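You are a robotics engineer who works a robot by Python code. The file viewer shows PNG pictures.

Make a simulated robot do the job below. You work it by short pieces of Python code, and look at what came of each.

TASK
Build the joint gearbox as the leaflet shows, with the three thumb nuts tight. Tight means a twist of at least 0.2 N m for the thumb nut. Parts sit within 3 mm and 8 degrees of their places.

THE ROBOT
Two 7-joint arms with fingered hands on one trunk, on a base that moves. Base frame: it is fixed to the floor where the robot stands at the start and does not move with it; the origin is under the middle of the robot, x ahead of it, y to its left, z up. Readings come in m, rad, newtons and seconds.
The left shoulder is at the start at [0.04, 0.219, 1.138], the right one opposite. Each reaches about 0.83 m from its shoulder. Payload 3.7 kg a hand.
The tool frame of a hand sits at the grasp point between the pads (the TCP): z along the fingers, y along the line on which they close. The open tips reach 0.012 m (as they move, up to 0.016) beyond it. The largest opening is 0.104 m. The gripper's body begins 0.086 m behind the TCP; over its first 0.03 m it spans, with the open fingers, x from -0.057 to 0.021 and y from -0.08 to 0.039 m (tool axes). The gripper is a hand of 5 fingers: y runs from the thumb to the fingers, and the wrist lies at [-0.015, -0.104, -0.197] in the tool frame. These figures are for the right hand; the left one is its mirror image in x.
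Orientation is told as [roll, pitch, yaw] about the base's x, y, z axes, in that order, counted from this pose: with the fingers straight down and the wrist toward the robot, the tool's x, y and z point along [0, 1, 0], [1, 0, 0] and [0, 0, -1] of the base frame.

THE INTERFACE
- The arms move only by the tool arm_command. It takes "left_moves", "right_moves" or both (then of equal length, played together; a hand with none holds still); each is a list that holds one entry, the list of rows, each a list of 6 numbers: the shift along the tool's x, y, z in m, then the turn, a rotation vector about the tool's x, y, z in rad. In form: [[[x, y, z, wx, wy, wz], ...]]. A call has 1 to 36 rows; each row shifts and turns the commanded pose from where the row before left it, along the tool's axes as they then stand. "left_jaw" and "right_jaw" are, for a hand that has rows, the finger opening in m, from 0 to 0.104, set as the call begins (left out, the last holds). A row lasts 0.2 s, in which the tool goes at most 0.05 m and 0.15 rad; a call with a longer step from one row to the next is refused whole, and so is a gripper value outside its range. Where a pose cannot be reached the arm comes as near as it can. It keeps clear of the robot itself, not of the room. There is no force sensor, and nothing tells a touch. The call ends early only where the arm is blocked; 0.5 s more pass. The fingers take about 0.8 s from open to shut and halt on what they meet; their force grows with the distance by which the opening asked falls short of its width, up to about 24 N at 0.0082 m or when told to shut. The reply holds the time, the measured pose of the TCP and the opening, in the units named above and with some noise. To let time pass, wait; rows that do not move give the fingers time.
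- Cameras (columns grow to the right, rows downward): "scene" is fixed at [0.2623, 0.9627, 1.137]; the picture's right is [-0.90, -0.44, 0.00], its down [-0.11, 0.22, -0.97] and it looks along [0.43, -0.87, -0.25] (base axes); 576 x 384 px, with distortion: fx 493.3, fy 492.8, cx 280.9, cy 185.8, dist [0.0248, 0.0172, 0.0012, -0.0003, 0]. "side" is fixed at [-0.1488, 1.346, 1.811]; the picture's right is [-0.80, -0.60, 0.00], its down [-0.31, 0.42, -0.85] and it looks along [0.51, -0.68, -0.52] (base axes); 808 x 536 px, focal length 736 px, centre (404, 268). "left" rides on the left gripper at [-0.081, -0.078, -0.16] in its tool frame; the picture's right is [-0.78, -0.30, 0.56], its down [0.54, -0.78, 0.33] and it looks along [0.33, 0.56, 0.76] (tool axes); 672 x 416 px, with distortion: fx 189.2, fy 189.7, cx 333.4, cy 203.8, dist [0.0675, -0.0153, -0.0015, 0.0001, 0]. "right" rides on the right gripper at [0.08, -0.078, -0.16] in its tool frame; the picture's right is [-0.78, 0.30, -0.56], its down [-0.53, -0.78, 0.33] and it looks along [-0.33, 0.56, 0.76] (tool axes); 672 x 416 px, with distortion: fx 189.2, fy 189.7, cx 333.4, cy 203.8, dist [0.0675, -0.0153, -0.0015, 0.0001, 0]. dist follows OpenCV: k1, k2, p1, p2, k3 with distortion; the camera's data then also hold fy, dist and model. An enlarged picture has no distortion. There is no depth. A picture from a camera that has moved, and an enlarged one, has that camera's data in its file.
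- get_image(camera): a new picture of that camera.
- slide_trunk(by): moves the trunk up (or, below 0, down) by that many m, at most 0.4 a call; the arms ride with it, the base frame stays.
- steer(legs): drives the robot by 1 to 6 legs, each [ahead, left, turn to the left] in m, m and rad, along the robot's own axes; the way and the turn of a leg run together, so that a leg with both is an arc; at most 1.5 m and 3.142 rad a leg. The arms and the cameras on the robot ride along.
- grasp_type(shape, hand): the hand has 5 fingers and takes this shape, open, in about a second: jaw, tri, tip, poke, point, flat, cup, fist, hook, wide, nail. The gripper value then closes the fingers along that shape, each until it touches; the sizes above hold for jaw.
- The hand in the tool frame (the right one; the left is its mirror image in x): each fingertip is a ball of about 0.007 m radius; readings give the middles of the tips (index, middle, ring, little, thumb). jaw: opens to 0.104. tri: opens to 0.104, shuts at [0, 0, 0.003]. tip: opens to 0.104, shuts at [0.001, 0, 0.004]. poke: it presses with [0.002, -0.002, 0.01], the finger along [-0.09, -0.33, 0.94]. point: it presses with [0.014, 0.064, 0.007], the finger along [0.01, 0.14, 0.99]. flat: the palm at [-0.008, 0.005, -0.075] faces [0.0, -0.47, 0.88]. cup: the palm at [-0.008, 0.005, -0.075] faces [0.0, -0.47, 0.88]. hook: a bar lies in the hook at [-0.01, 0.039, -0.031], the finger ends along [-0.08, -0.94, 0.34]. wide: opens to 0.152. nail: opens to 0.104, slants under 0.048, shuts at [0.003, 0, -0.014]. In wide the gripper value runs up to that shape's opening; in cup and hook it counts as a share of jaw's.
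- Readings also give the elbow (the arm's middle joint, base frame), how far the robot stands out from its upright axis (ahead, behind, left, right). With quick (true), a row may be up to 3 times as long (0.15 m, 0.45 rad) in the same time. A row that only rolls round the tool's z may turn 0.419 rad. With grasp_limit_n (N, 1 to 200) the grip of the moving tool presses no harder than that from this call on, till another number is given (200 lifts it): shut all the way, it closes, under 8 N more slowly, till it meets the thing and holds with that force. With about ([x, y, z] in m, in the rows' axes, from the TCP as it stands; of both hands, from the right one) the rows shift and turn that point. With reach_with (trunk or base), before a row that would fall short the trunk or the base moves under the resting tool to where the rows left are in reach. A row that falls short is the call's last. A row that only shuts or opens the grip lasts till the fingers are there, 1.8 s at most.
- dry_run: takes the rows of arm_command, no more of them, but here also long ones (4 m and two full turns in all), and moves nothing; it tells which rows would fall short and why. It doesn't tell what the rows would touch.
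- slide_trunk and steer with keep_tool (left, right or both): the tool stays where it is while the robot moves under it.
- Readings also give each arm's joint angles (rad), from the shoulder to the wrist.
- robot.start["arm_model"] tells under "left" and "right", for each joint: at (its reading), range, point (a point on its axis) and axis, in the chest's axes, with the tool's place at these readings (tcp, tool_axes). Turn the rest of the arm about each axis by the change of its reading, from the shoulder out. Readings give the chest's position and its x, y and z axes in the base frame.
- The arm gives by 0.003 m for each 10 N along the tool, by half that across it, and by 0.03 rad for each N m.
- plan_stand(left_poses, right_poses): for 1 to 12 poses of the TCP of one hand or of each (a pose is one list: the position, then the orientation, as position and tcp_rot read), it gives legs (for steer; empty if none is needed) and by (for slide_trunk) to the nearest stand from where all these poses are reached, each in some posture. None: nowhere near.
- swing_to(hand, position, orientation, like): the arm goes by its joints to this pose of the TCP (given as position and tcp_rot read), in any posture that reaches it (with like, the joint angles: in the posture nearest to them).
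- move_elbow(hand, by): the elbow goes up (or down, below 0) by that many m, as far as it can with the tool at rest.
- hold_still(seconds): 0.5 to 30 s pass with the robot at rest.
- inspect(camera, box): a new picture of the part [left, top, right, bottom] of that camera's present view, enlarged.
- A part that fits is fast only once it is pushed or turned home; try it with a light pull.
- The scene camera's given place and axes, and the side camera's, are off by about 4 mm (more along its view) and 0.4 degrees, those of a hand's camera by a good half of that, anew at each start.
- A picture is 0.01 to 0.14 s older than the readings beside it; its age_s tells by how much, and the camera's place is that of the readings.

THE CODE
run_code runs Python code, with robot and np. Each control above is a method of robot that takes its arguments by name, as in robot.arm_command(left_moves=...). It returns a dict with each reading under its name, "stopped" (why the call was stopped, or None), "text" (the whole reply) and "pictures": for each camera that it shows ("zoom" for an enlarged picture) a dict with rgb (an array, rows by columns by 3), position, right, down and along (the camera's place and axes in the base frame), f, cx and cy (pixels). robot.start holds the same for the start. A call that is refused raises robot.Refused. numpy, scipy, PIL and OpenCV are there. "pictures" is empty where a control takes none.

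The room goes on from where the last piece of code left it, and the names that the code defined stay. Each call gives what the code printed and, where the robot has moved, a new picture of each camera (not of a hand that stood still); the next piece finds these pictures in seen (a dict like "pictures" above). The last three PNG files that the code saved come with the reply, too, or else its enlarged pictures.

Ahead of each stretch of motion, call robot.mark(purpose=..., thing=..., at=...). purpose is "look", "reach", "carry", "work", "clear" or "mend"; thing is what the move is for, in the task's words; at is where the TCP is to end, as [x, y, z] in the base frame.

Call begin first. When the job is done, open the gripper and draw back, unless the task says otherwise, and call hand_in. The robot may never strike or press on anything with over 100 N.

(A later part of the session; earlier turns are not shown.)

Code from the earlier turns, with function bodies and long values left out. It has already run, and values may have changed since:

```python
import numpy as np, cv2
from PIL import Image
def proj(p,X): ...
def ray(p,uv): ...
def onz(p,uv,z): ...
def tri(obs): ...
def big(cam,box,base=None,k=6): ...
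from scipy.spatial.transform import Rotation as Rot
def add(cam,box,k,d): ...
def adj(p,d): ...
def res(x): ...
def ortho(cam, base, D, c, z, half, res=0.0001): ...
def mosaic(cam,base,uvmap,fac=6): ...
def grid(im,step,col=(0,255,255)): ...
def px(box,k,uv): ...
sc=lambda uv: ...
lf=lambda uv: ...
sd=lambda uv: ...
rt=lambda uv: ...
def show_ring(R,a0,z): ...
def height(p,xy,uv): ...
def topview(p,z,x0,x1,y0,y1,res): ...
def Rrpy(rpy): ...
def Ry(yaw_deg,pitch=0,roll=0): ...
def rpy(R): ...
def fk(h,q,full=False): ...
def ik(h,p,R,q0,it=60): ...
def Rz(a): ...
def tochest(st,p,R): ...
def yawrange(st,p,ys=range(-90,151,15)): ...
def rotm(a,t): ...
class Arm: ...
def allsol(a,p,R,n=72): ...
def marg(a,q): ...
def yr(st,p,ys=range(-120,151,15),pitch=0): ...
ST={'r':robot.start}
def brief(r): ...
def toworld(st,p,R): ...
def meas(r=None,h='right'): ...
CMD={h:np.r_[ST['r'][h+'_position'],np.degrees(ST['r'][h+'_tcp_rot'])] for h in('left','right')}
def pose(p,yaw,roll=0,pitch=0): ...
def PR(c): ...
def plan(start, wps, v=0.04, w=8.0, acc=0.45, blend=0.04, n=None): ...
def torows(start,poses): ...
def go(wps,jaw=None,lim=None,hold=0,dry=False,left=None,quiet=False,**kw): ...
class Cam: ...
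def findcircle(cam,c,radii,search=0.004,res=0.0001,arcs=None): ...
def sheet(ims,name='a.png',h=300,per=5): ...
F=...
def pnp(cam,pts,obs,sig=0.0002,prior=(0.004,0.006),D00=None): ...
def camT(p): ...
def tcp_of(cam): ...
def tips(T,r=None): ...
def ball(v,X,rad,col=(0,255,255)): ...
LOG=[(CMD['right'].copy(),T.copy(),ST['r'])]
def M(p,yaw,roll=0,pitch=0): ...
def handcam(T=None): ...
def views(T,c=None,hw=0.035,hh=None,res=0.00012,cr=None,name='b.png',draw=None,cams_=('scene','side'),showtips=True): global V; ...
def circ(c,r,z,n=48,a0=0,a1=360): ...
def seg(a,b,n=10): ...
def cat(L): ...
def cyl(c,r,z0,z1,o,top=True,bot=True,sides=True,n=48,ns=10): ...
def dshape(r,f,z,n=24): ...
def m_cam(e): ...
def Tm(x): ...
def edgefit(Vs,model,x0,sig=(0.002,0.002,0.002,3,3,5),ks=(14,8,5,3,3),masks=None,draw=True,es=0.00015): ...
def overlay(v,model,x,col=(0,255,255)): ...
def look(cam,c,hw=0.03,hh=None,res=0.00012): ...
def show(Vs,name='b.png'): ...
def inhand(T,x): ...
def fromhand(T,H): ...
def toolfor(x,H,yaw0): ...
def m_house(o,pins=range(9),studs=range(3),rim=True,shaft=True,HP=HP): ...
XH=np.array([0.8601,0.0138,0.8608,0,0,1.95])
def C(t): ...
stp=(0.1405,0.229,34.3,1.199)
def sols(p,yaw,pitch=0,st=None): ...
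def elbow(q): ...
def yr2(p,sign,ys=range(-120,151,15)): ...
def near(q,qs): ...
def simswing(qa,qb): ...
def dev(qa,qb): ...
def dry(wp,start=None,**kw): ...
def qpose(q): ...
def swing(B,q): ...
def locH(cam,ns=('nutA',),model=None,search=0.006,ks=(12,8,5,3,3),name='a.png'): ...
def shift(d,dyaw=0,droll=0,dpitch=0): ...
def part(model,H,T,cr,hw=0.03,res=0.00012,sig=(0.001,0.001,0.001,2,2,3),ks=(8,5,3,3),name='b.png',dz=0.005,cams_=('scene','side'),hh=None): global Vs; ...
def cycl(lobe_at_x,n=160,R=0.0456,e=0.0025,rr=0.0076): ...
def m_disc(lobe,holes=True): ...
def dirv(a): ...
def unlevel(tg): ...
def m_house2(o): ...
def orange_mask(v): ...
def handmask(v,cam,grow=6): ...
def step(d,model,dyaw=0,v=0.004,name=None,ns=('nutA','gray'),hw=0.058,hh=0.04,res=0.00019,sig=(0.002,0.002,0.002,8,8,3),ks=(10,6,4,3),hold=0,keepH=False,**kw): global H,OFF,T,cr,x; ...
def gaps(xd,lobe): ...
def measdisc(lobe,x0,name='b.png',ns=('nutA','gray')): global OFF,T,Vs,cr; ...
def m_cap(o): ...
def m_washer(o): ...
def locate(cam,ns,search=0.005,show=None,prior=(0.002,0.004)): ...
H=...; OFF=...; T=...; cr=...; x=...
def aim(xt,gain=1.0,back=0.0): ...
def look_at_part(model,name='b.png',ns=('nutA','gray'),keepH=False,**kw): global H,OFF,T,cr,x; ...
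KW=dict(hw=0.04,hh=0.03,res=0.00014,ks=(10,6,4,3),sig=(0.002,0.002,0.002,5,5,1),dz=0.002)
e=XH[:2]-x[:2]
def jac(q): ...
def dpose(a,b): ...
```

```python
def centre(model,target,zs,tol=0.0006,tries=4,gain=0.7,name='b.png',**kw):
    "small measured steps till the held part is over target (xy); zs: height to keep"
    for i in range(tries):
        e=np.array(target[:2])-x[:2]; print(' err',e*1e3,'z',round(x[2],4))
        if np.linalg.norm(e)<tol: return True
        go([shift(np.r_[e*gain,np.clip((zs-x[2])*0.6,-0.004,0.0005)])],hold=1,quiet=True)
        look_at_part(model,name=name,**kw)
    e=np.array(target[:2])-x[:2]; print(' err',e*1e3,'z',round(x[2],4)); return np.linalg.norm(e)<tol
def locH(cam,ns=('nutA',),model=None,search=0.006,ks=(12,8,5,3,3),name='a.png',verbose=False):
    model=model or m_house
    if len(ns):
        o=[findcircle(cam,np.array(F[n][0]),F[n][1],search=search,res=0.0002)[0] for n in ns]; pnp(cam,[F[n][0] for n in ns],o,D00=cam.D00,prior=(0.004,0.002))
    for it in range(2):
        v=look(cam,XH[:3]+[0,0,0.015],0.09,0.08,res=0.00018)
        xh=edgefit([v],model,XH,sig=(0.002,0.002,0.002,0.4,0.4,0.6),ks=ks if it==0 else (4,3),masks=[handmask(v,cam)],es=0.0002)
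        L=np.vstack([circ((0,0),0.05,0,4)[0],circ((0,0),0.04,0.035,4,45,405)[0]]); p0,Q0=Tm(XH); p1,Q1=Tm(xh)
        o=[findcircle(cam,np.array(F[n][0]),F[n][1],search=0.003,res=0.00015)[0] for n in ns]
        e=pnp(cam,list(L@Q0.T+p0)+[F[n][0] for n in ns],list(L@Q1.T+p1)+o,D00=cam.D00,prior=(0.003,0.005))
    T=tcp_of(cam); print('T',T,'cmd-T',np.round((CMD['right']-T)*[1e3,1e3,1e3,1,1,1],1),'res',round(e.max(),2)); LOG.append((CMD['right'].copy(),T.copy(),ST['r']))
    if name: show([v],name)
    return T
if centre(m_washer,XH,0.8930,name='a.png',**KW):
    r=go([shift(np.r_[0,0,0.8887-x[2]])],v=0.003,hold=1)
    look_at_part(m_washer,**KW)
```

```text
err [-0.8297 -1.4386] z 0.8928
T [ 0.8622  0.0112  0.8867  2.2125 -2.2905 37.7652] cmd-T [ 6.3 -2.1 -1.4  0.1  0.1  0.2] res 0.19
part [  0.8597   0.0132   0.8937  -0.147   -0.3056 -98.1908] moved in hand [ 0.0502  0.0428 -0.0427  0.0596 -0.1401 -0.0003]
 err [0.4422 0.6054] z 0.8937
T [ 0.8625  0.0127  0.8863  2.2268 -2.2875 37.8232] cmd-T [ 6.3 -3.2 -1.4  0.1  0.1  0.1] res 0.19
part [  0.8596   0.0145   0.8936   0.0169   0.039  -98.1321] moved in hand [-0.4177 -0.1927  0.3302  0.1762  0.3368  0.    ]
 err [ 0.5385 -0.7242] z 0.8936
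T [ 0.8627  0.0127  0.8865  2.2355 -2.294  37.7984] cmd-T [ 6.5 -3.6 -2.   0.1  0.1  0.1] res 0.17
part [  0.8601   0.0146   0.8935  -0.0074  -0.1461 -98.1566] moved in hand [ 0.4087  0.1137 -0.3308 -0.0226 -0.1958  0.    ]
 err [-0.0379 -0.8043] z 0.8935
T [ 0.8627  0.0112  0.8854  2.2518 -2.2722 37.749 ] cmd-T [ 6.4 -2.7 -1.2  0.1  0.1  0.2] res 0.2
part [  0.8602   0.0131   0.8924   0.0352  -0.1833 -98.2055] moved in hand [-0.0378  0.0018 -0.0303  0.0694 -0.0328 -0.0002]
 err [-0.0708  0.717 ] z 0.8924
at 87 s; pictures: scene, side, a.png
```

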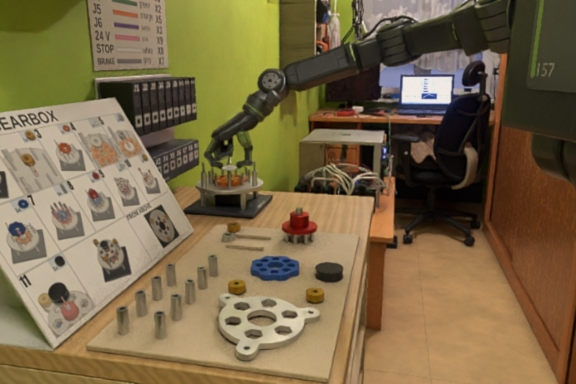

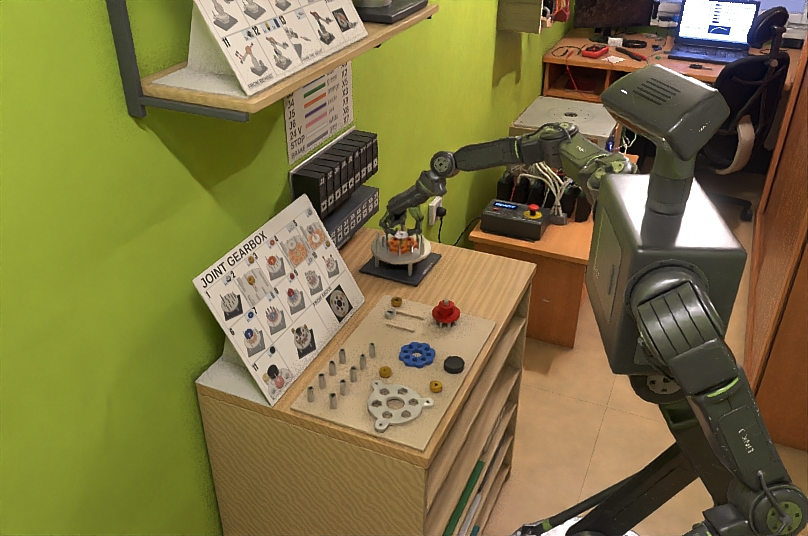

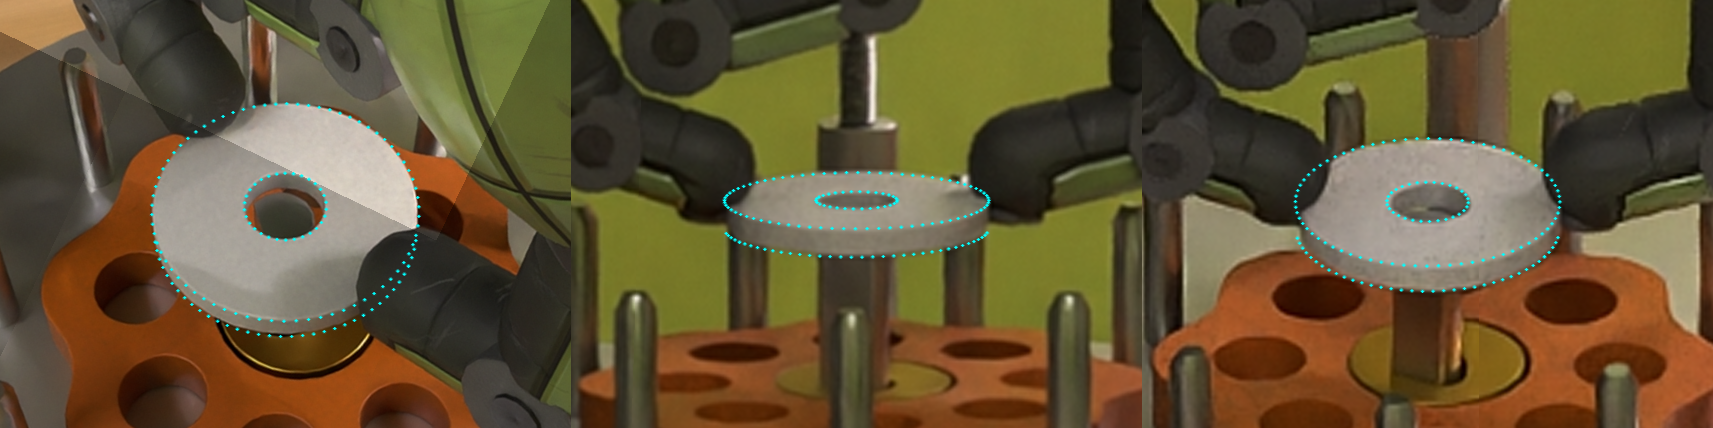

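```python
r=go([shift(np.r_[0,0.0002,-0.004])],v=0.003,hold=1)
look_at_part(m_washer,name='a.png',**KW)
if x[2]<0.8898 and max(abs(x[3]),abs(x[4]))<4:
    robot.mark(purpose='clear',thing='white washer',at=[0.862,0.012,0.94])
    r=go([],hold=1,jaw=0.045)
    cr=handcam(); T=locH(cr,('nutA','gray'),name=None); OFF=CMD['right']-T
    Vs=[look(c,[XH[0],XH[1],0.878],0.04,0.03,res=0.00014) for c in [cr,Cam('scene'),Cam('side')]]
    xw=edgefit(Vs,m_washer,[XH[0],XH[1],0.8701,0,0,0],sig=(0.001,0.001,0.002,3,3,1),ks=(10,6,4,3)); print(xw); show(Vs)
```

```text
t 88.3 stop None pos [0.8697, 0.0084, 0.881] rpy [ 2.35 -2.12 37.7 ] w 0.0289 q [1.08, 1.4, -1.417, 1.15, 2.039, -0.63, -0.571] chest [0.1405, 0.2275, 1.2016]
  rows 4 cmd [ 0.8692  0.0087  0.8802  2.3526 -2.1448 37.9479] tips [[0.0027, 0.021, -0.0144], [-0.009, -0.0032, -0.057], [0.0016, -0.023, -0.0148]]
T [ 0.8633  0.0107  0.8817  2.2023 -2.2864 37.8507] cmd-T [ 5.8 -2.  -1.6  0.2  0.1  0.1] res 0.18
part [  0.8607   0.0127   0.8887  -0.1386   0.3737 -98.1065] moved in hand [-0.0131  0.0667 -0.0313 -0.2192  0.5811 -0.0006]
t 89.6 stop None pos [0.8701, 0.008, 0.8808] rpy [ 2.29 -1.95 37.76] w 0.0436 q [1.08, 1.4, -1.417, 1.15, 2.039, -0.63, -0.571] chest [0.1408, 0.2274, 1.2016]
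  rows 1 cmd [ 0.8692  0.0087  0.8802  2.3526 -2.1448 37.9479] tips [[0.0017, 0.0289, -0.0134], [-0.009, -0.0037, -0.0482], [0.0009, -0.03, -0.0152]]
T [ 0.8637  0.0103  0.8816  2.2335 -2.2784 37.8007] cmd-T [ 5.5 -1.6 -1.4  0.1  0.1  0.1] res 0.18
[0.8601 0.0142 0.8701 0.1114 0.2845 0.0007]
at 90 s; pictures: scene, right, side, a.png, b.png
```

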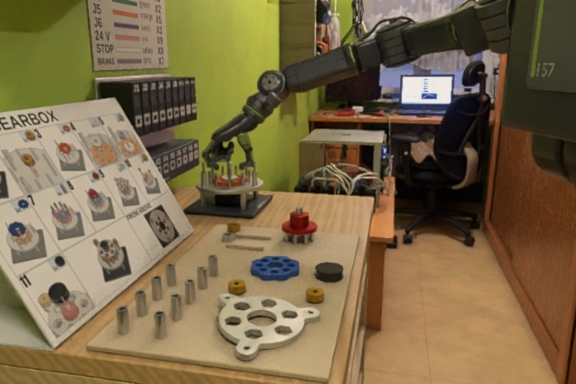

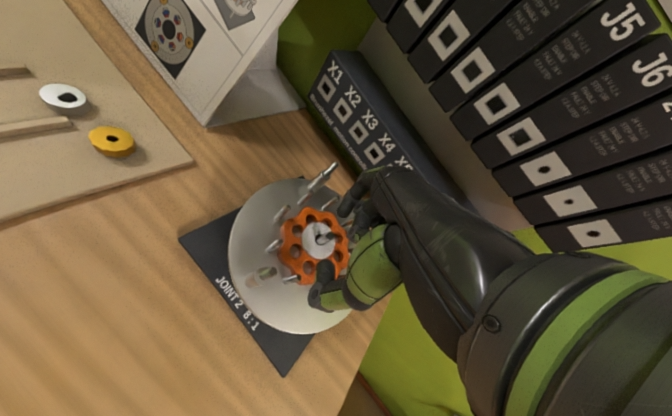

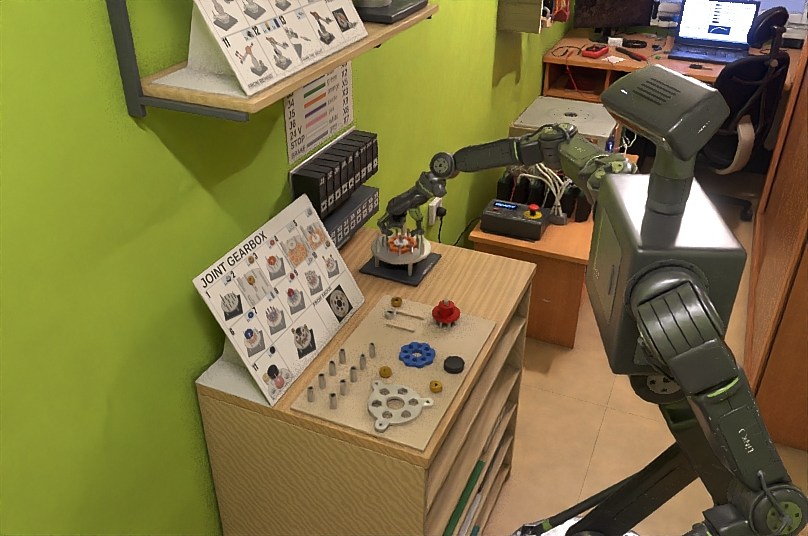

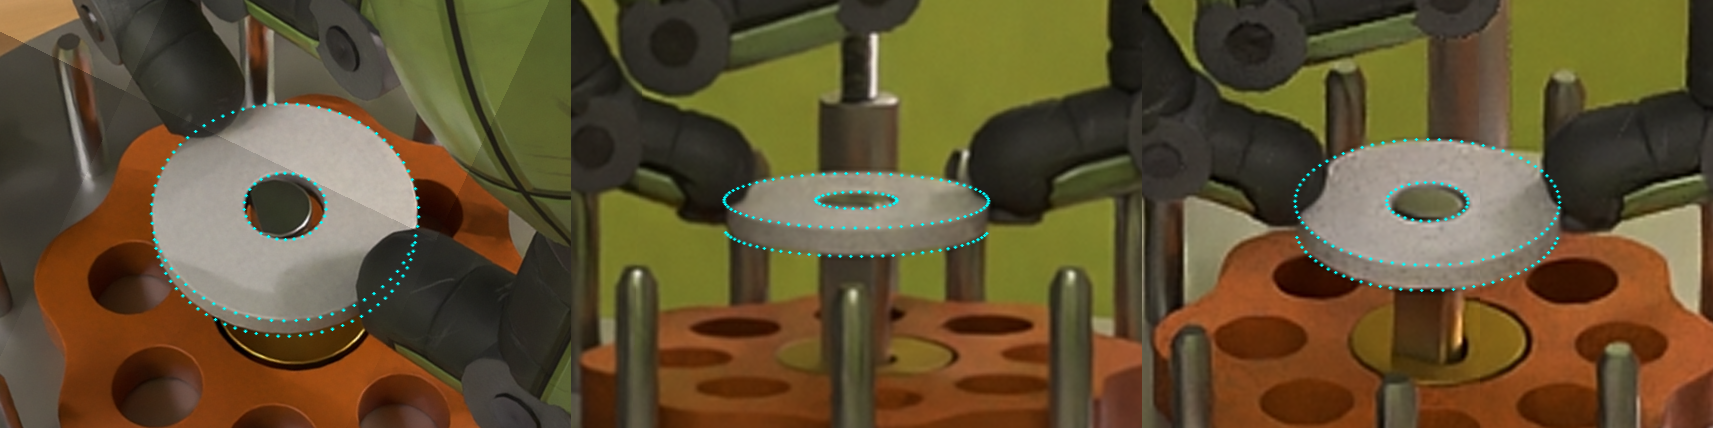

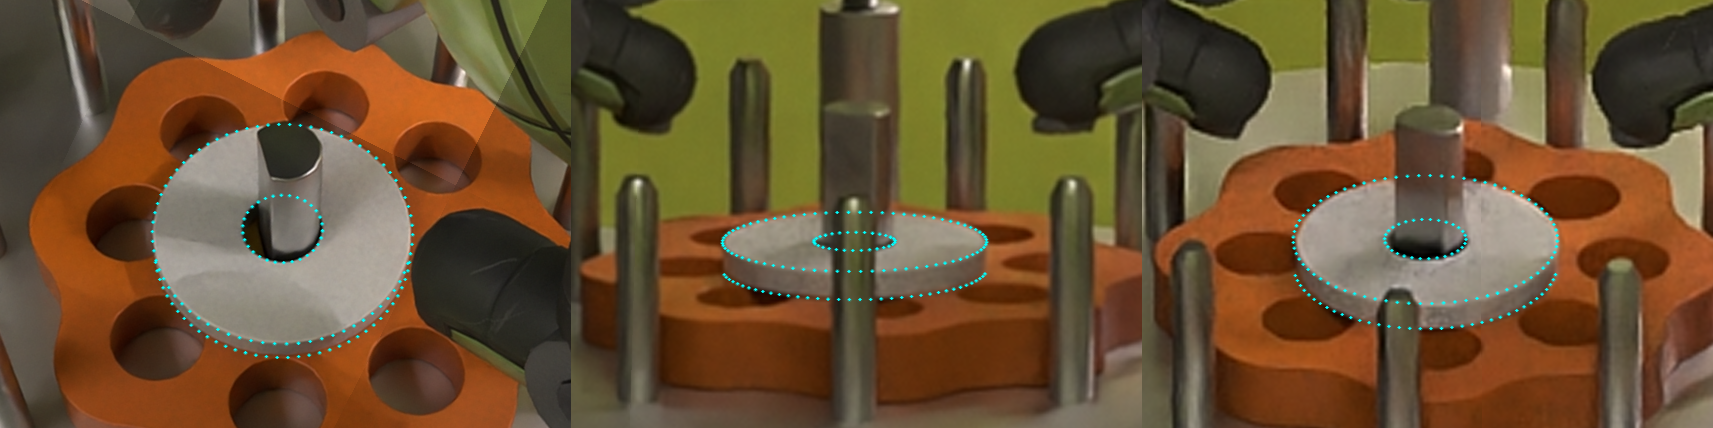

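```python
robot.mark(purpose='reach',thing='grey eccentric cam',at=[0.7325,0.2239,0.82])
gc=np.array(F['gray'][0]); OFF=np.array([0.005,-0.0012,-0.001,0,0,0])
wp=[(shift(np.r_[0,0,0.06]),0.025),M((0.76,0.17,0.945),20),M((gc[0],gc[1],0.875),14)]
r=go(wp,v=0.04,blend=[0.025,0.06])
r=robot.grasp_type(shape='tri',hand='right'); ST['r']=r
cr=handcam(); T=locate(cr,['gray','blue','R1','R6','nutB']); OFF=CMD['right']-T
Vs=[look(c,gc-[0,0,0.005],0.03,0.025,res=0.00012) for c in(cr,Cam('scene'),Cam('side'))]
xg=edgefit(Vs,m_cam(0.0025),[0.7343,0.2221,0.810,0,0,133],sig=(0.001,0.001,0.0003,0.5,0.5,5),ks=(8,5,3)); print(xg); show(Vs,'a.png')
Image.fromarray(grid(Cam('side').ortho([0.72,0.22,0.8145],0.06,0.0002),50)).save('b.png')
```

```text
t 92.8 stop None pos [0.7362, 0.2227, 0.8747] rpy [ 0.17  0.   14.27] w 0.0436 q [1.108, 1.173, -1.445, 1.923, 0.653, -1.122, 1.34] chest [0.1413, 0.2286, 1.2017]
  rows 11 cmd [ 0.7375  0.2227  0.874   0.      0.     14.    ] tips [[0.0017, 0.0289, -0.0134], [-0.0089, -0.0034, -0.0476], [0.0009, -0.03, -0.0152]]
Traceback (most recent call last):
  File "code80", line 7, in <module>
    cr=handcam(); T=locate(cr,['gray','blue','R1','R6','nutB']); OFF=CMD['right']-T
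                    ~~~~~~^^^^^^^^^^^^^^^^^^^^^^^^^^^^^^^^^^^^^
  File "code70", line 9, in locate
    o=[findcircle(cam,np.array(F[n][0]),F[n][1],search=sr,res=0.0001 if sr<0.003 else 0.0002) for n in ns]
       ~~~~~~~~~~^^^^^^^^^^^^^^^^^^^^^^^^^^^^^^^^^^^^^^^^^^^^^^^^^^^^^^^^^^^^^^^^^^^^^^^^^^^^
  File "code17", line 43, in findcircle
    for t in th[::3]: cv2.circle(im,(int(round(n/2-0.5+dx-r_/res*np.sin(t))),int(round(n/2-0.5+dy-r_/res*np.cos(t)))),1,(0,255,255),-1)
                                         ~~~~~^^^^^^^^^^^^^^^^^^^^^^^^^^^^^
ValueError: cannot convert float NaN to integer
at 96 s; pictures: scene, right, side, 1514_zoom.png, 1515_zoom.png, 1516_zoom.png
```

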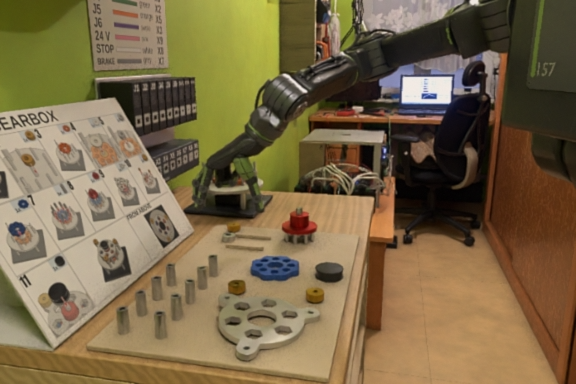

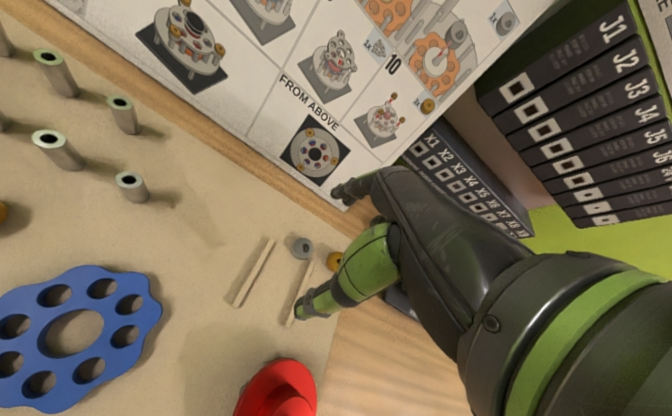

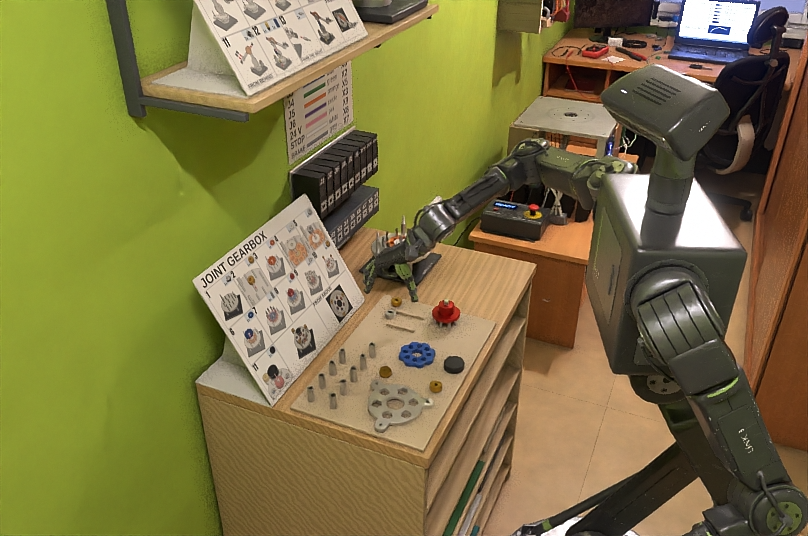

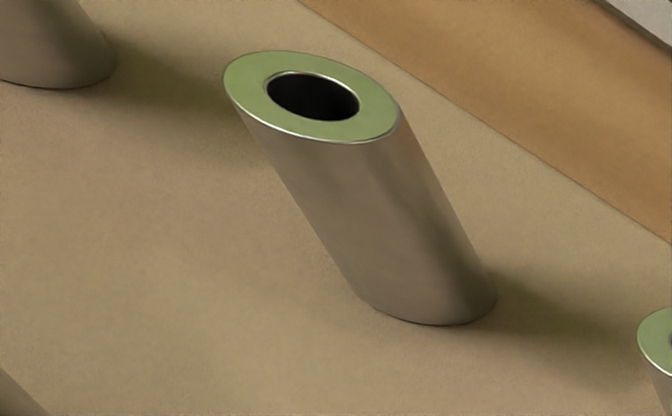

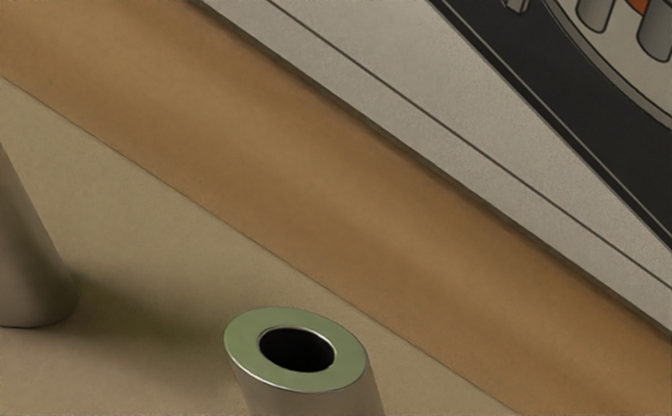

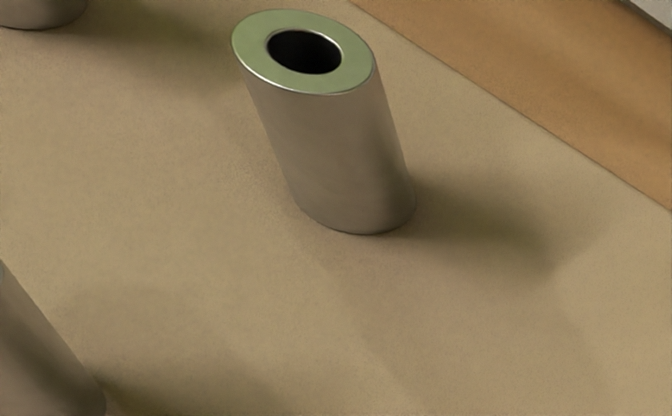

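```python
GONE={'brass','orange','washer'}
HPOLY=np.array([(384,160),(415,160),(545,246),(672,255),(672,416),(460,416),(450,365),(392,290),(352,303),(300,328),(286,310),(305,262),(305,225),(318,200),(335,180)],np.float32)
def visible(cam,excl=()):
    out=[]
    for n,(c,rs) in F.items():
        if n in GONE or n in excl: continue
        c=np.array(c); ring=circ(c,max(rs)+0.003,c[2],8)[0]
        if ((ring-cam.o)@cam.p['along']).min()<0.05: continue
        q=proj(cam.p,ring)
        if q[:,0].min()>2 and q[:,0].max()<670 and q[:,1].min()>2 and q[:,1].max()<414 and all(cv2.pointPolygonTest(HPOLY,(float(a),float(b)),False)<0 for a,b in q): out.append((np.linalg.norm(c-cam.o),n))
    return [n for _,n in sorted(out)][:6]
def loc(extra=(),excl=(),T0=None,**kw):
    global cr,T,OFF
    cr=handcam(T0); ns=visible(cr,excl); ns+=[n for n in extra if n not in ns]; T=locate(cr,ns,**kw); OFF=CMD['right']-T; return T
loc(extra=['gray'])
Vs=[look(c,gc-[0,0,0.005],0.03,0.025,res=0.00012) for c in(cr,Cam('scene'),Cam('side'))]
xg=edgefit(Vs,m_cam(0.0025),[0.7343,0.2221,0.810,0,0,133],sig=(0.001,0.001,0.0003,0.5,0.5,5),ks=(8,5,3)); print(xg); show(Vs,'a.png')
Image.fromarray(grid(Cam('side').ortho([0.72,0.22,0.8145],0.06,0.0002),50)).save('b.png')
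```

```text
{'R1': 0.08, 'blue': 0.02, 'R2': 0.1, 'R6': 0.09, 'R7': 0.13, 'gray': 0.03} 
 T [ 0.7317  0.2235  0.8744  0.0576  0.0012 14.1184] cmd-T [ 5.8469 -0.7937 -0.389  -0.0576 -0.0012 -0.1184]
[  0.7342   0.2221   0.81    -0.1906  -0.0175 134.0031]
at 104 s; pictures: a.png, b.png
```

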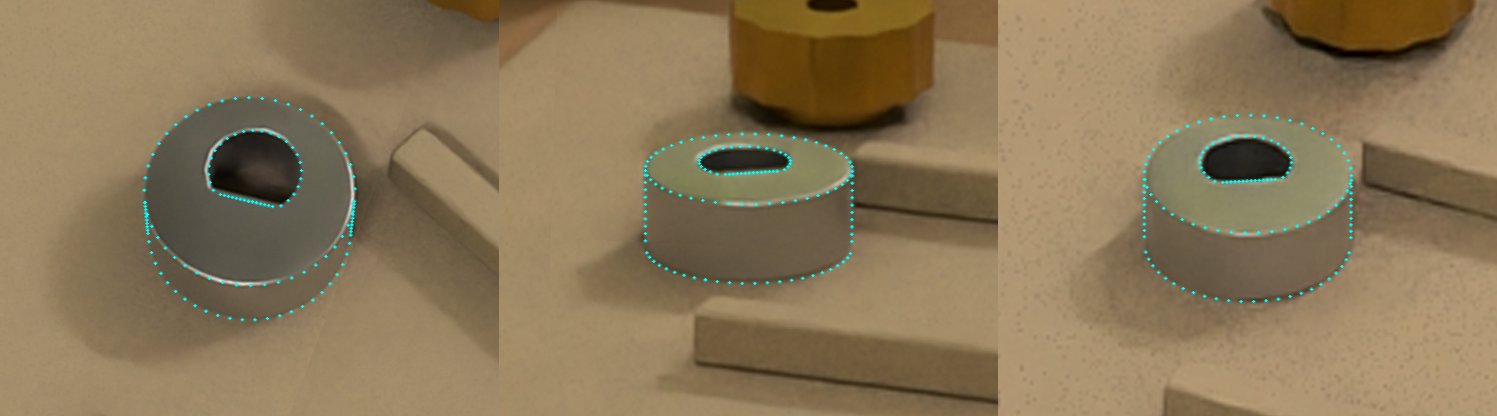

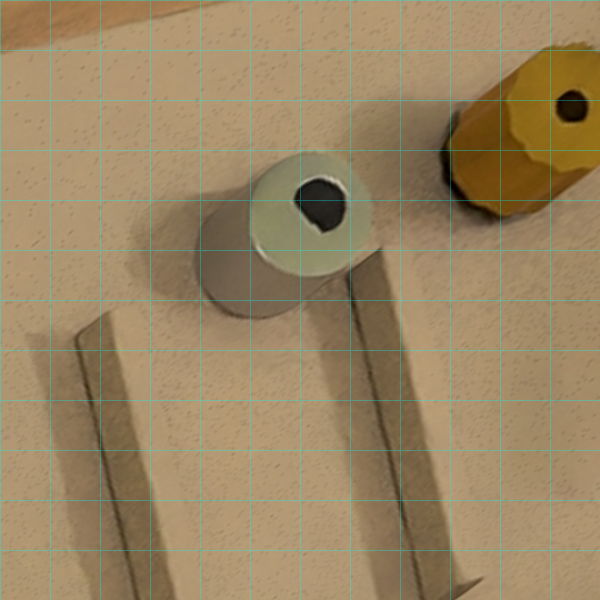

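```python
r=go([M((gc[0],gc[1],0.84),14,pitch=0.3),(M((gc[0],gc[1],0.8203),14,pitch=0.3),0.01)],jaw=0.037,v=0.025,blend=0.015,hold=2)
loc(extra=['gray']); print(T[:2]-gc[:2])
views(T,cr=cr,hw=0.04,hh=0.028,res=0.00014)
```

```text
t 107.4 stop None pos [0.7377, 0.2247, 0.821] rpy [ 0.17  0.06 14.27] w 0.0363 q [1.051, 1.117, -1.524, 1.827, 0.548, -1.023, 1.421] chest [0.1404, 0.2289, 1.1997]
  rows 7 cmd [ 0.7383  0.2231  0.8199  0.      0.3    14.    ] tips [[0.0083, 0.0252, 0.0041], [-0.009, 0.0251, 0.0036], [-0.0002, -0.0259, 0.004]]
{'R1': 0.14, 'R6': 0.12, 'gray': 0.02} 
 T [ 0.7332  0.2243  0.8208  0.1417  0.1858 14.1163] cmd-T [ 5.0994 -1.198  -0.9228 -0.1417  0.1142 -0.1163]
[0.0007 0.0004]
at 107 s; pictures: scene, right, side, b.png
```

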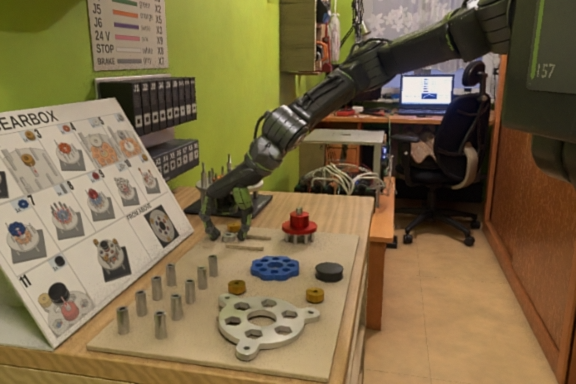

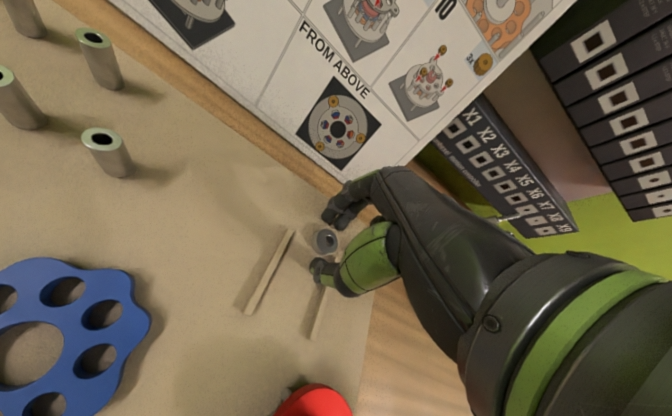

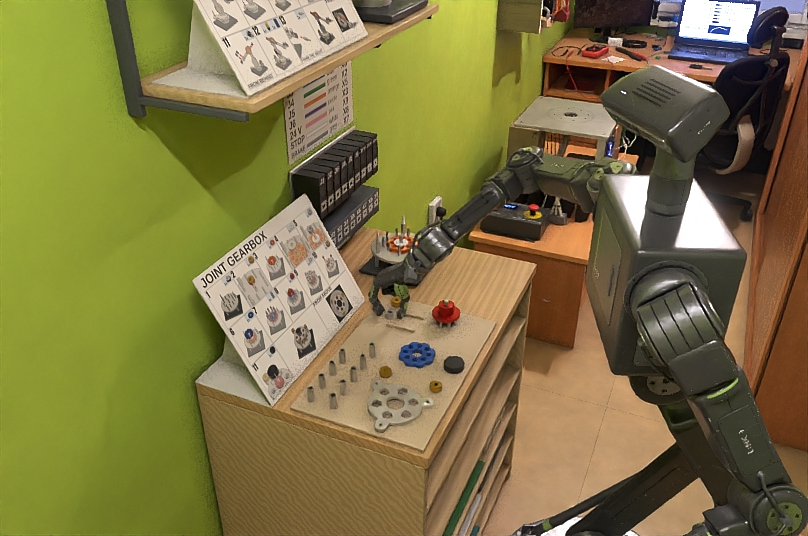

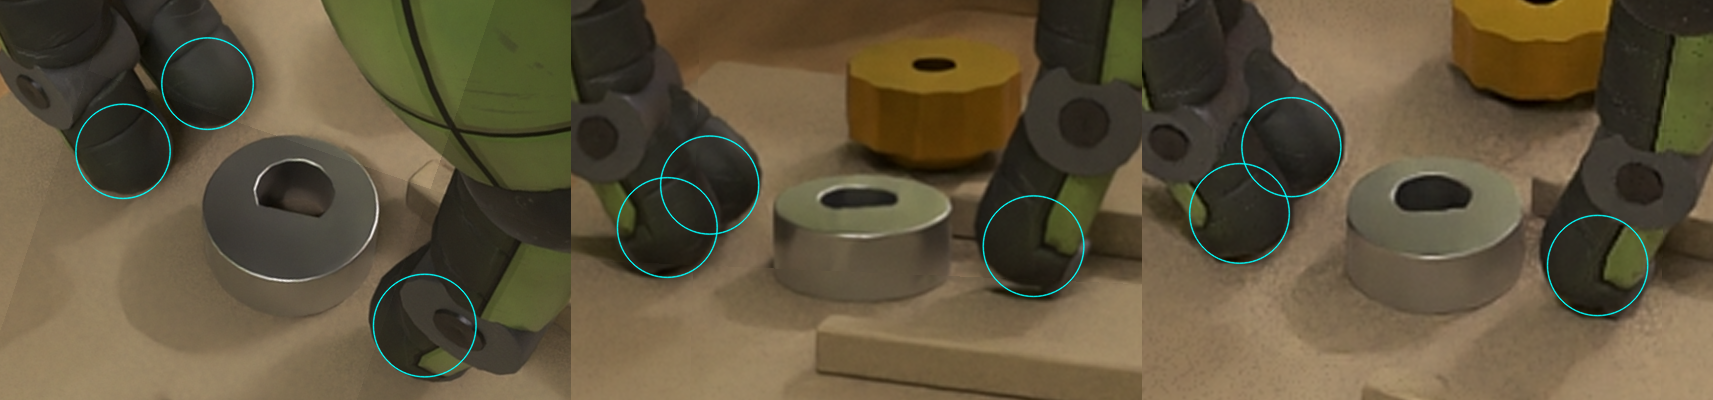

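```python
r=go([shift(np.r_[0,0,-0.0007])],hold=5,jaw=0.0,lim=6)
loc(excl=['gray'],prior=(0.0007,0.003)); H=inhand(T,xg)
KC=dict(hw=0.03,hh=0.025,res=0.00012,ks=(14,8,5,3,3),sig=(0.002,0.002,0.002,6,6,6))
x=part(m_cam(0.0025),H,T,cr,name='a.png',**KC); H=inhand(T,x); p,R=Tm(x); tp=(tips(T)[[0,1,4]]-p)@R; print(tp, np.linalg.norm(tp[:,:2]-[0.0025,0],axis=1))
if tp[:,2].max()<0.0088 and np.linalg.norm(tp[:,:2]-[0.0025,0],axis=1).max()<0.020:
    robot.mark(purpose='carry',thing='grey eccentric cam',at=[0.860,0.014,0.89])
    r=go([shift(np.r_[0,0,0.025])],v=0.009); GONE.add('gray')
    loc(prior=(0.001,0.003)); x=part(m_cam(0.0025),H,T,cr,**KC); H=inhand(T,x)
```

```text
t 109.3 stop None pos [0.7374, 0.2224, 0.8195] rpy [ 0.17  0.06 14.27] w 0.0174 q [1.051, 1.115, -1.524, 1.826, 0.548, -1.025, 1.421] chest [0.1401, 0.2289, 1.1997]
  rows 6 cmd [ 0.7383  0.2231  0.8192  0.      0.3    14.    ] tips [[0.0086, 0.0141, 0.0039], [-0.0091, 0.0152, 0.0038], [0.0001, -0.0195, 0.0023]]
{'R1': 0.15, 'R6': 0.19} 
 T [ 0.7327  0.225   0.8206  0.1775  0.2577 14.0919] cmd-T [ 5.6604 -1.9089 -1.3514 -0.1775  0.0423 -0.0919]
part [  0.7332   0.222    0.81     0.8812  -1.2731 131.9047] moved in hand [-0.9864 -0.1727 -0.0339  1.0718 -1.2555 -2.0984]
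[[ 0.0038 -0.018   0.0068]
 [-0.0124 -0.0107  0.0071]
 [ 0.012   0.0157  0.0078]] [0.0181 0.0183 0.0183]
t 110.6 stop None pos [0.7378, 0.2227, 0.8437] rpy [ 0.06  0.06 14.27] w 0.0163 q [1.084, 1.143, -1.499, 1.873, 0.597, -1.068, 1.386] chest [0.1405, 0.2288, 1.1997]
  rows 5 cmd [ 0.7383  0.2231  0.8442  0.      0.3    14.    ] tips [[0.0086, 0.0141, 0.0039], [-0.0091, 0.0152, 0.0038], [0.0001, -0.0195, 0.0023]]
{'R1': 0.13, 'R6': 0.05, 'R7': 0.06} 
 T [ 0.7326  0.2237  0.8457 -0.0023  0.2947 14.0453] cmd-T [ 5.7686 -0.5949 -1.4463  0.0023  0.0053 -0.0453]
part [  0.7341   0.22     0.8332   0.2961  -1.0881 131.8065] moved in hand [ 0.9907 -0.6276 -1.9063 -0.7018  0.0433 -0.05  ]
at 111 s; pictures: scene, right, side, a.png, b.png
```

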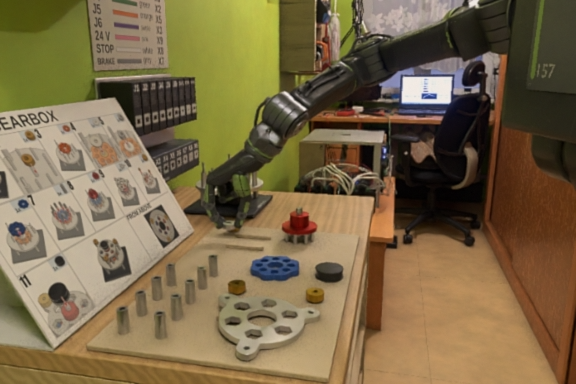

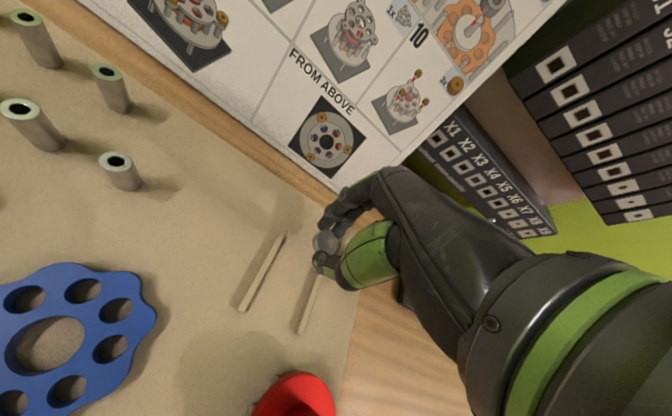

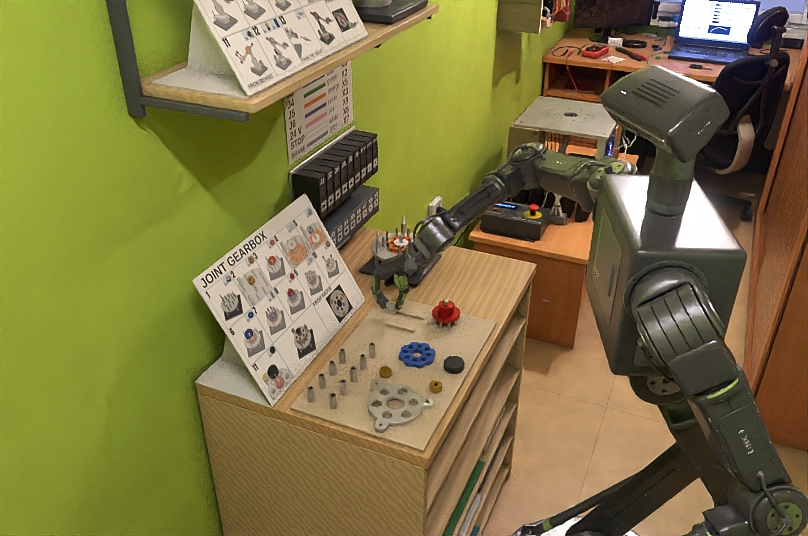

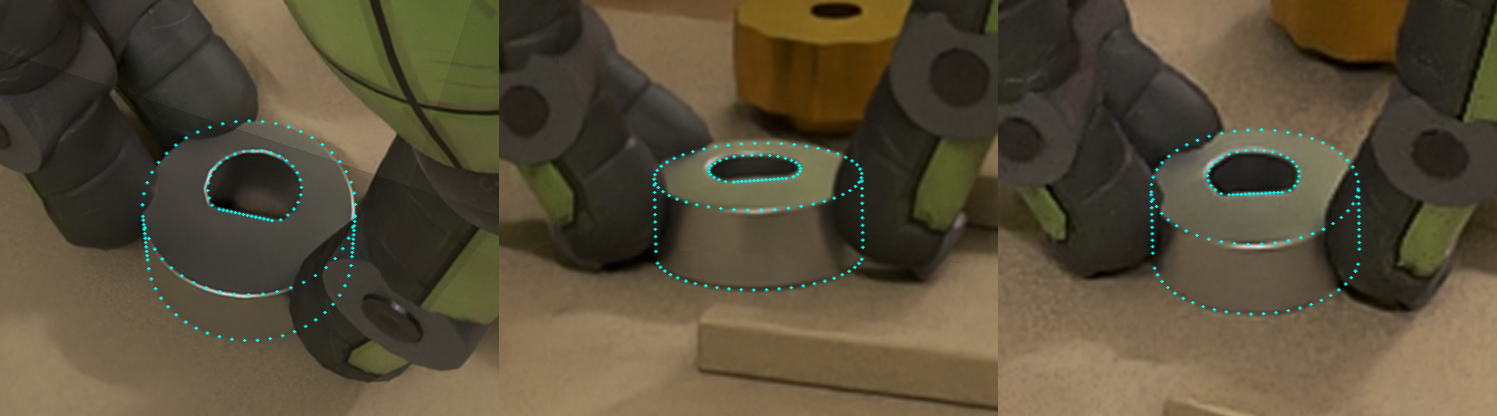

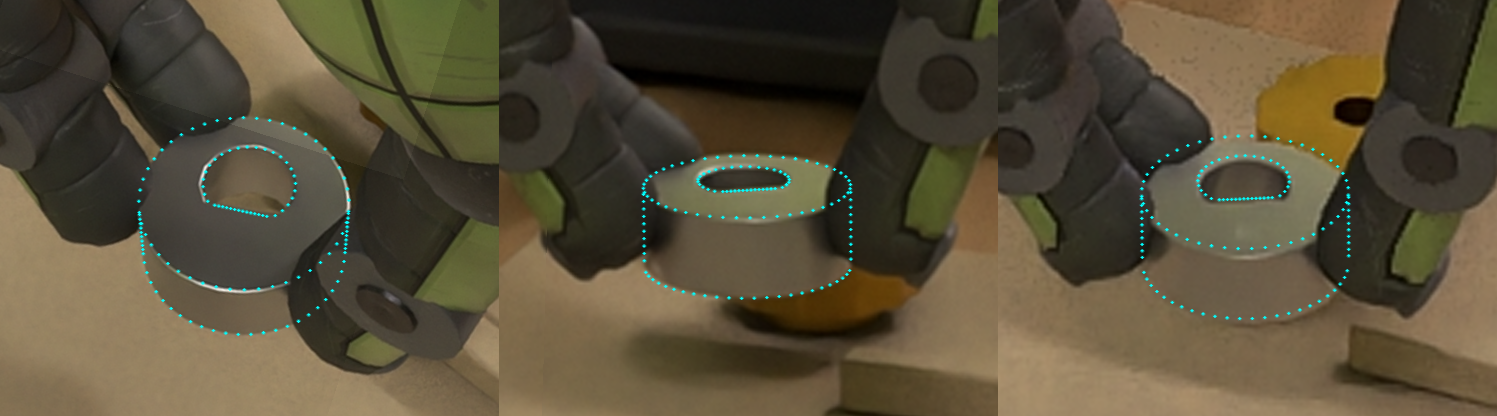

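```python
H=(np.array([H[0][0],H[0][1],0.0108]),H[1]); OFF=np.array([0.0058,-0.002,-0.0012,0,0,0])
tg=toolfor(np.array([XH[0],XH[1],0.900,0,0,102]),H,-15); tg[3:5]=0; print(tg)
wp=[M((0.745,0.20,0.935),10),C(tg)+[-0.012,0.02,0.045,0,0,2],C(tg)+[0,0,0.025,0,0,0],(C(tg),0.012)]
d=dry(wp,v=0.035,blend=0.04); print(d)
r=go(wp,v=0.035,blend=0.04,hold=3)
def look_at_part(model,name='b.png',keepH=False,hname=None,**kw):
    global cr,T,x,H,OFF
    cr=handcam(); ns=[n for n in visible(cr) if n in('nutA','hubtop')]; T=locH(cr,ns,name=hname); OFF=CMD['right']-T
    x=part(model,H,T,cr,name=name,**kw)
    if not keepH: H=inhand(T,x)
look_at_part(m_cam(0.0025),hname='a.png',**KC); print((x[:2]-XH[:2])*1e3)
```

```text
[  0.8605   0.018    0.9107   0.       0.     -15.7627]
(12, 'every row is in reach')
t 114.3 stop None pos [0.8647, 0.0187, 0.908] rpy [  0.    -0.23 -15.58] w 0.0163 q [1.141, 1.377, -1.367, 1.503, 0.881, -1.052, 1.23] chest [0.1415, 0.2282, 1.2017]
  rows 15 cmd [  0.8663   0.016    0.9095   0.       0.     -15.7627] tips [[0.0086, 0.0141, 0.0039], [-0.0091, 0.0152, 0.0038], [0.0001, -0.0195, 0.0023]]
T [  0.8593   0.019    0.9091  -0.1414  -0.28   -15.7103] cmd-T [ 7.  -3.   0.4  0.1  0.3 -0.1] res 0.15
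part [  0.8583   0.0157   0.8979   1.1267  -1.1914 103.0876] moved in hand [-0.5316  0.6967 -0.4775  1.2744 -0.4942  1.0297]
[-1.7507  1.8724]
at 114 s; pictures: scene, right, side, a.png, b.png
```

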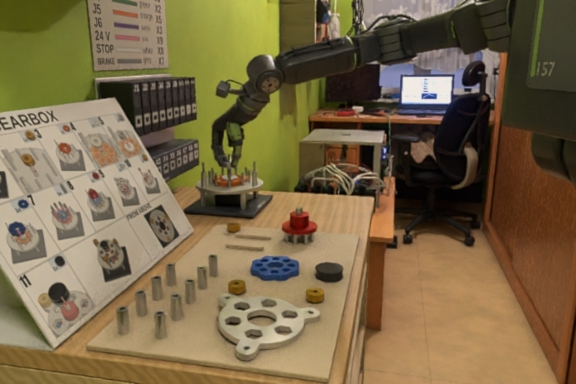

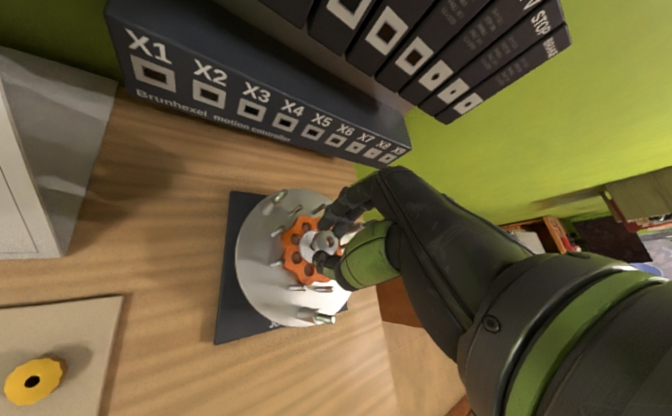

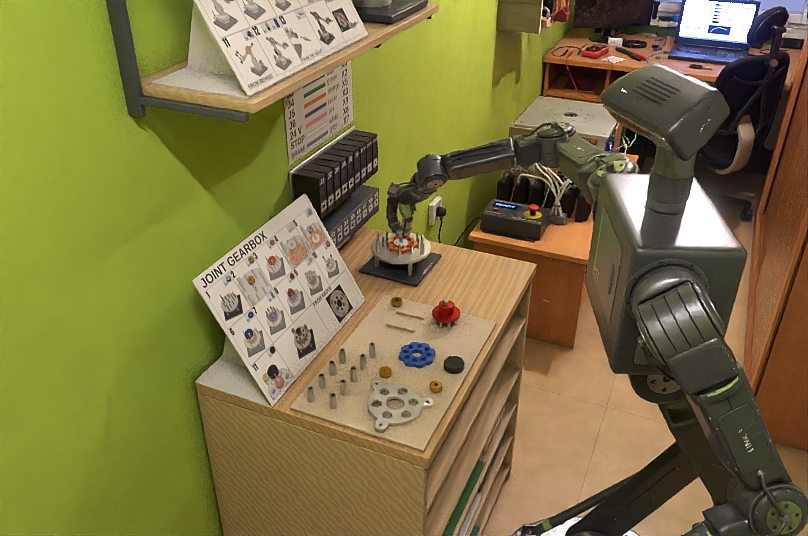

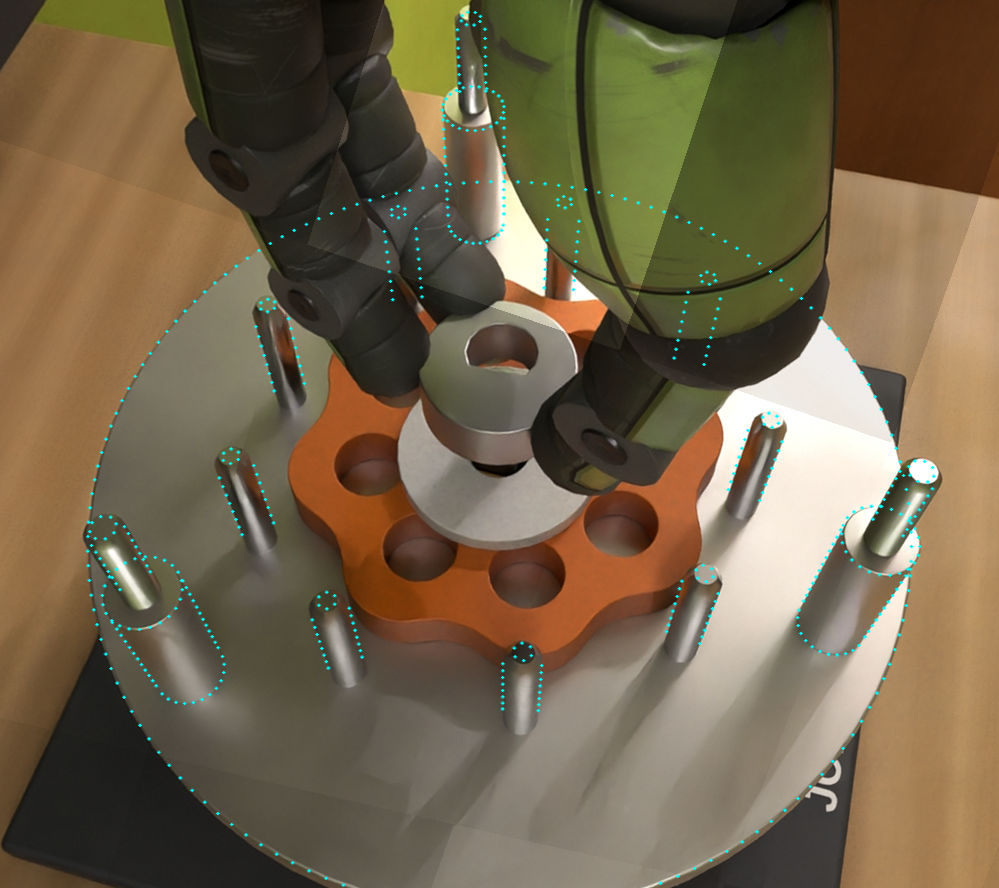

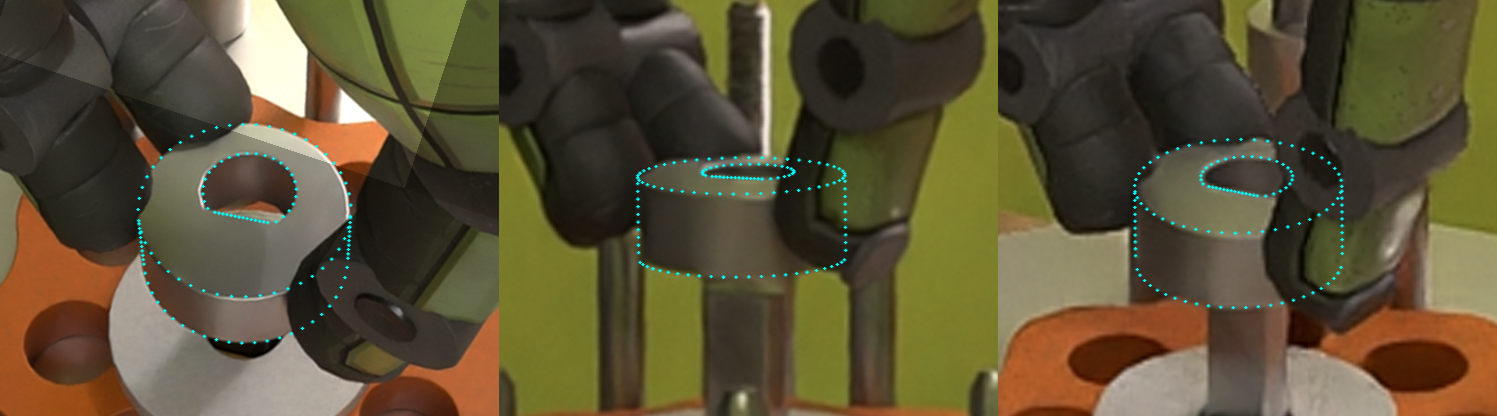

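```python
e=XH[:2]-x[:2]
r=go([shift(np.r_[e*0.72,-0.0035],dyaw=-0.5)],v=0.003,hold=2,quiet=True)
look_at_part(m_cam(0.0025),name='a.png',**KC)
if centre(m_cam(0.0025),XH,0.8935,tol=0.0007,tries=2,gain=0.5,name='a.png',**KC):
    r=go([shift(np.r_[0,0,0.8875-x[2]])],v=0.003,hold=1,quiet=True)
    look_at_part(m_cam(0.0025),**KC)
```

```text
T [  0.8614   0.0166   0.9063  -0.1254  -0.2843 -16.1968] cmd-T [ 6.1 -2.  -0.2  0.1  0.3 -0.1] res 0.12
part [  0.8603   0.0134   0.8952   1.3159  -1.2324 100.8513] moved in hand [-0.1209  0.0836  0.1705  0.2007 -0.029  -1.7501]
 err [-0.241   0.4294] z 0.8952
T [  0.8617   0.0162   0.9     -0.1579  -0.2366 -16.139 ] cmd-T [ 5.9 -1.6 -1.6  0.2  0.2 -0.1] res 0.17
part [  0.8603   0.0135   0.889    0.6575  -3.0121 100.3406] moved in hand [-0.2542  0.5735  0.1125 -0.7156 -1.7869 -0.5671]
at 117 s; pictures: scene, right, side, a.png, b.png
```

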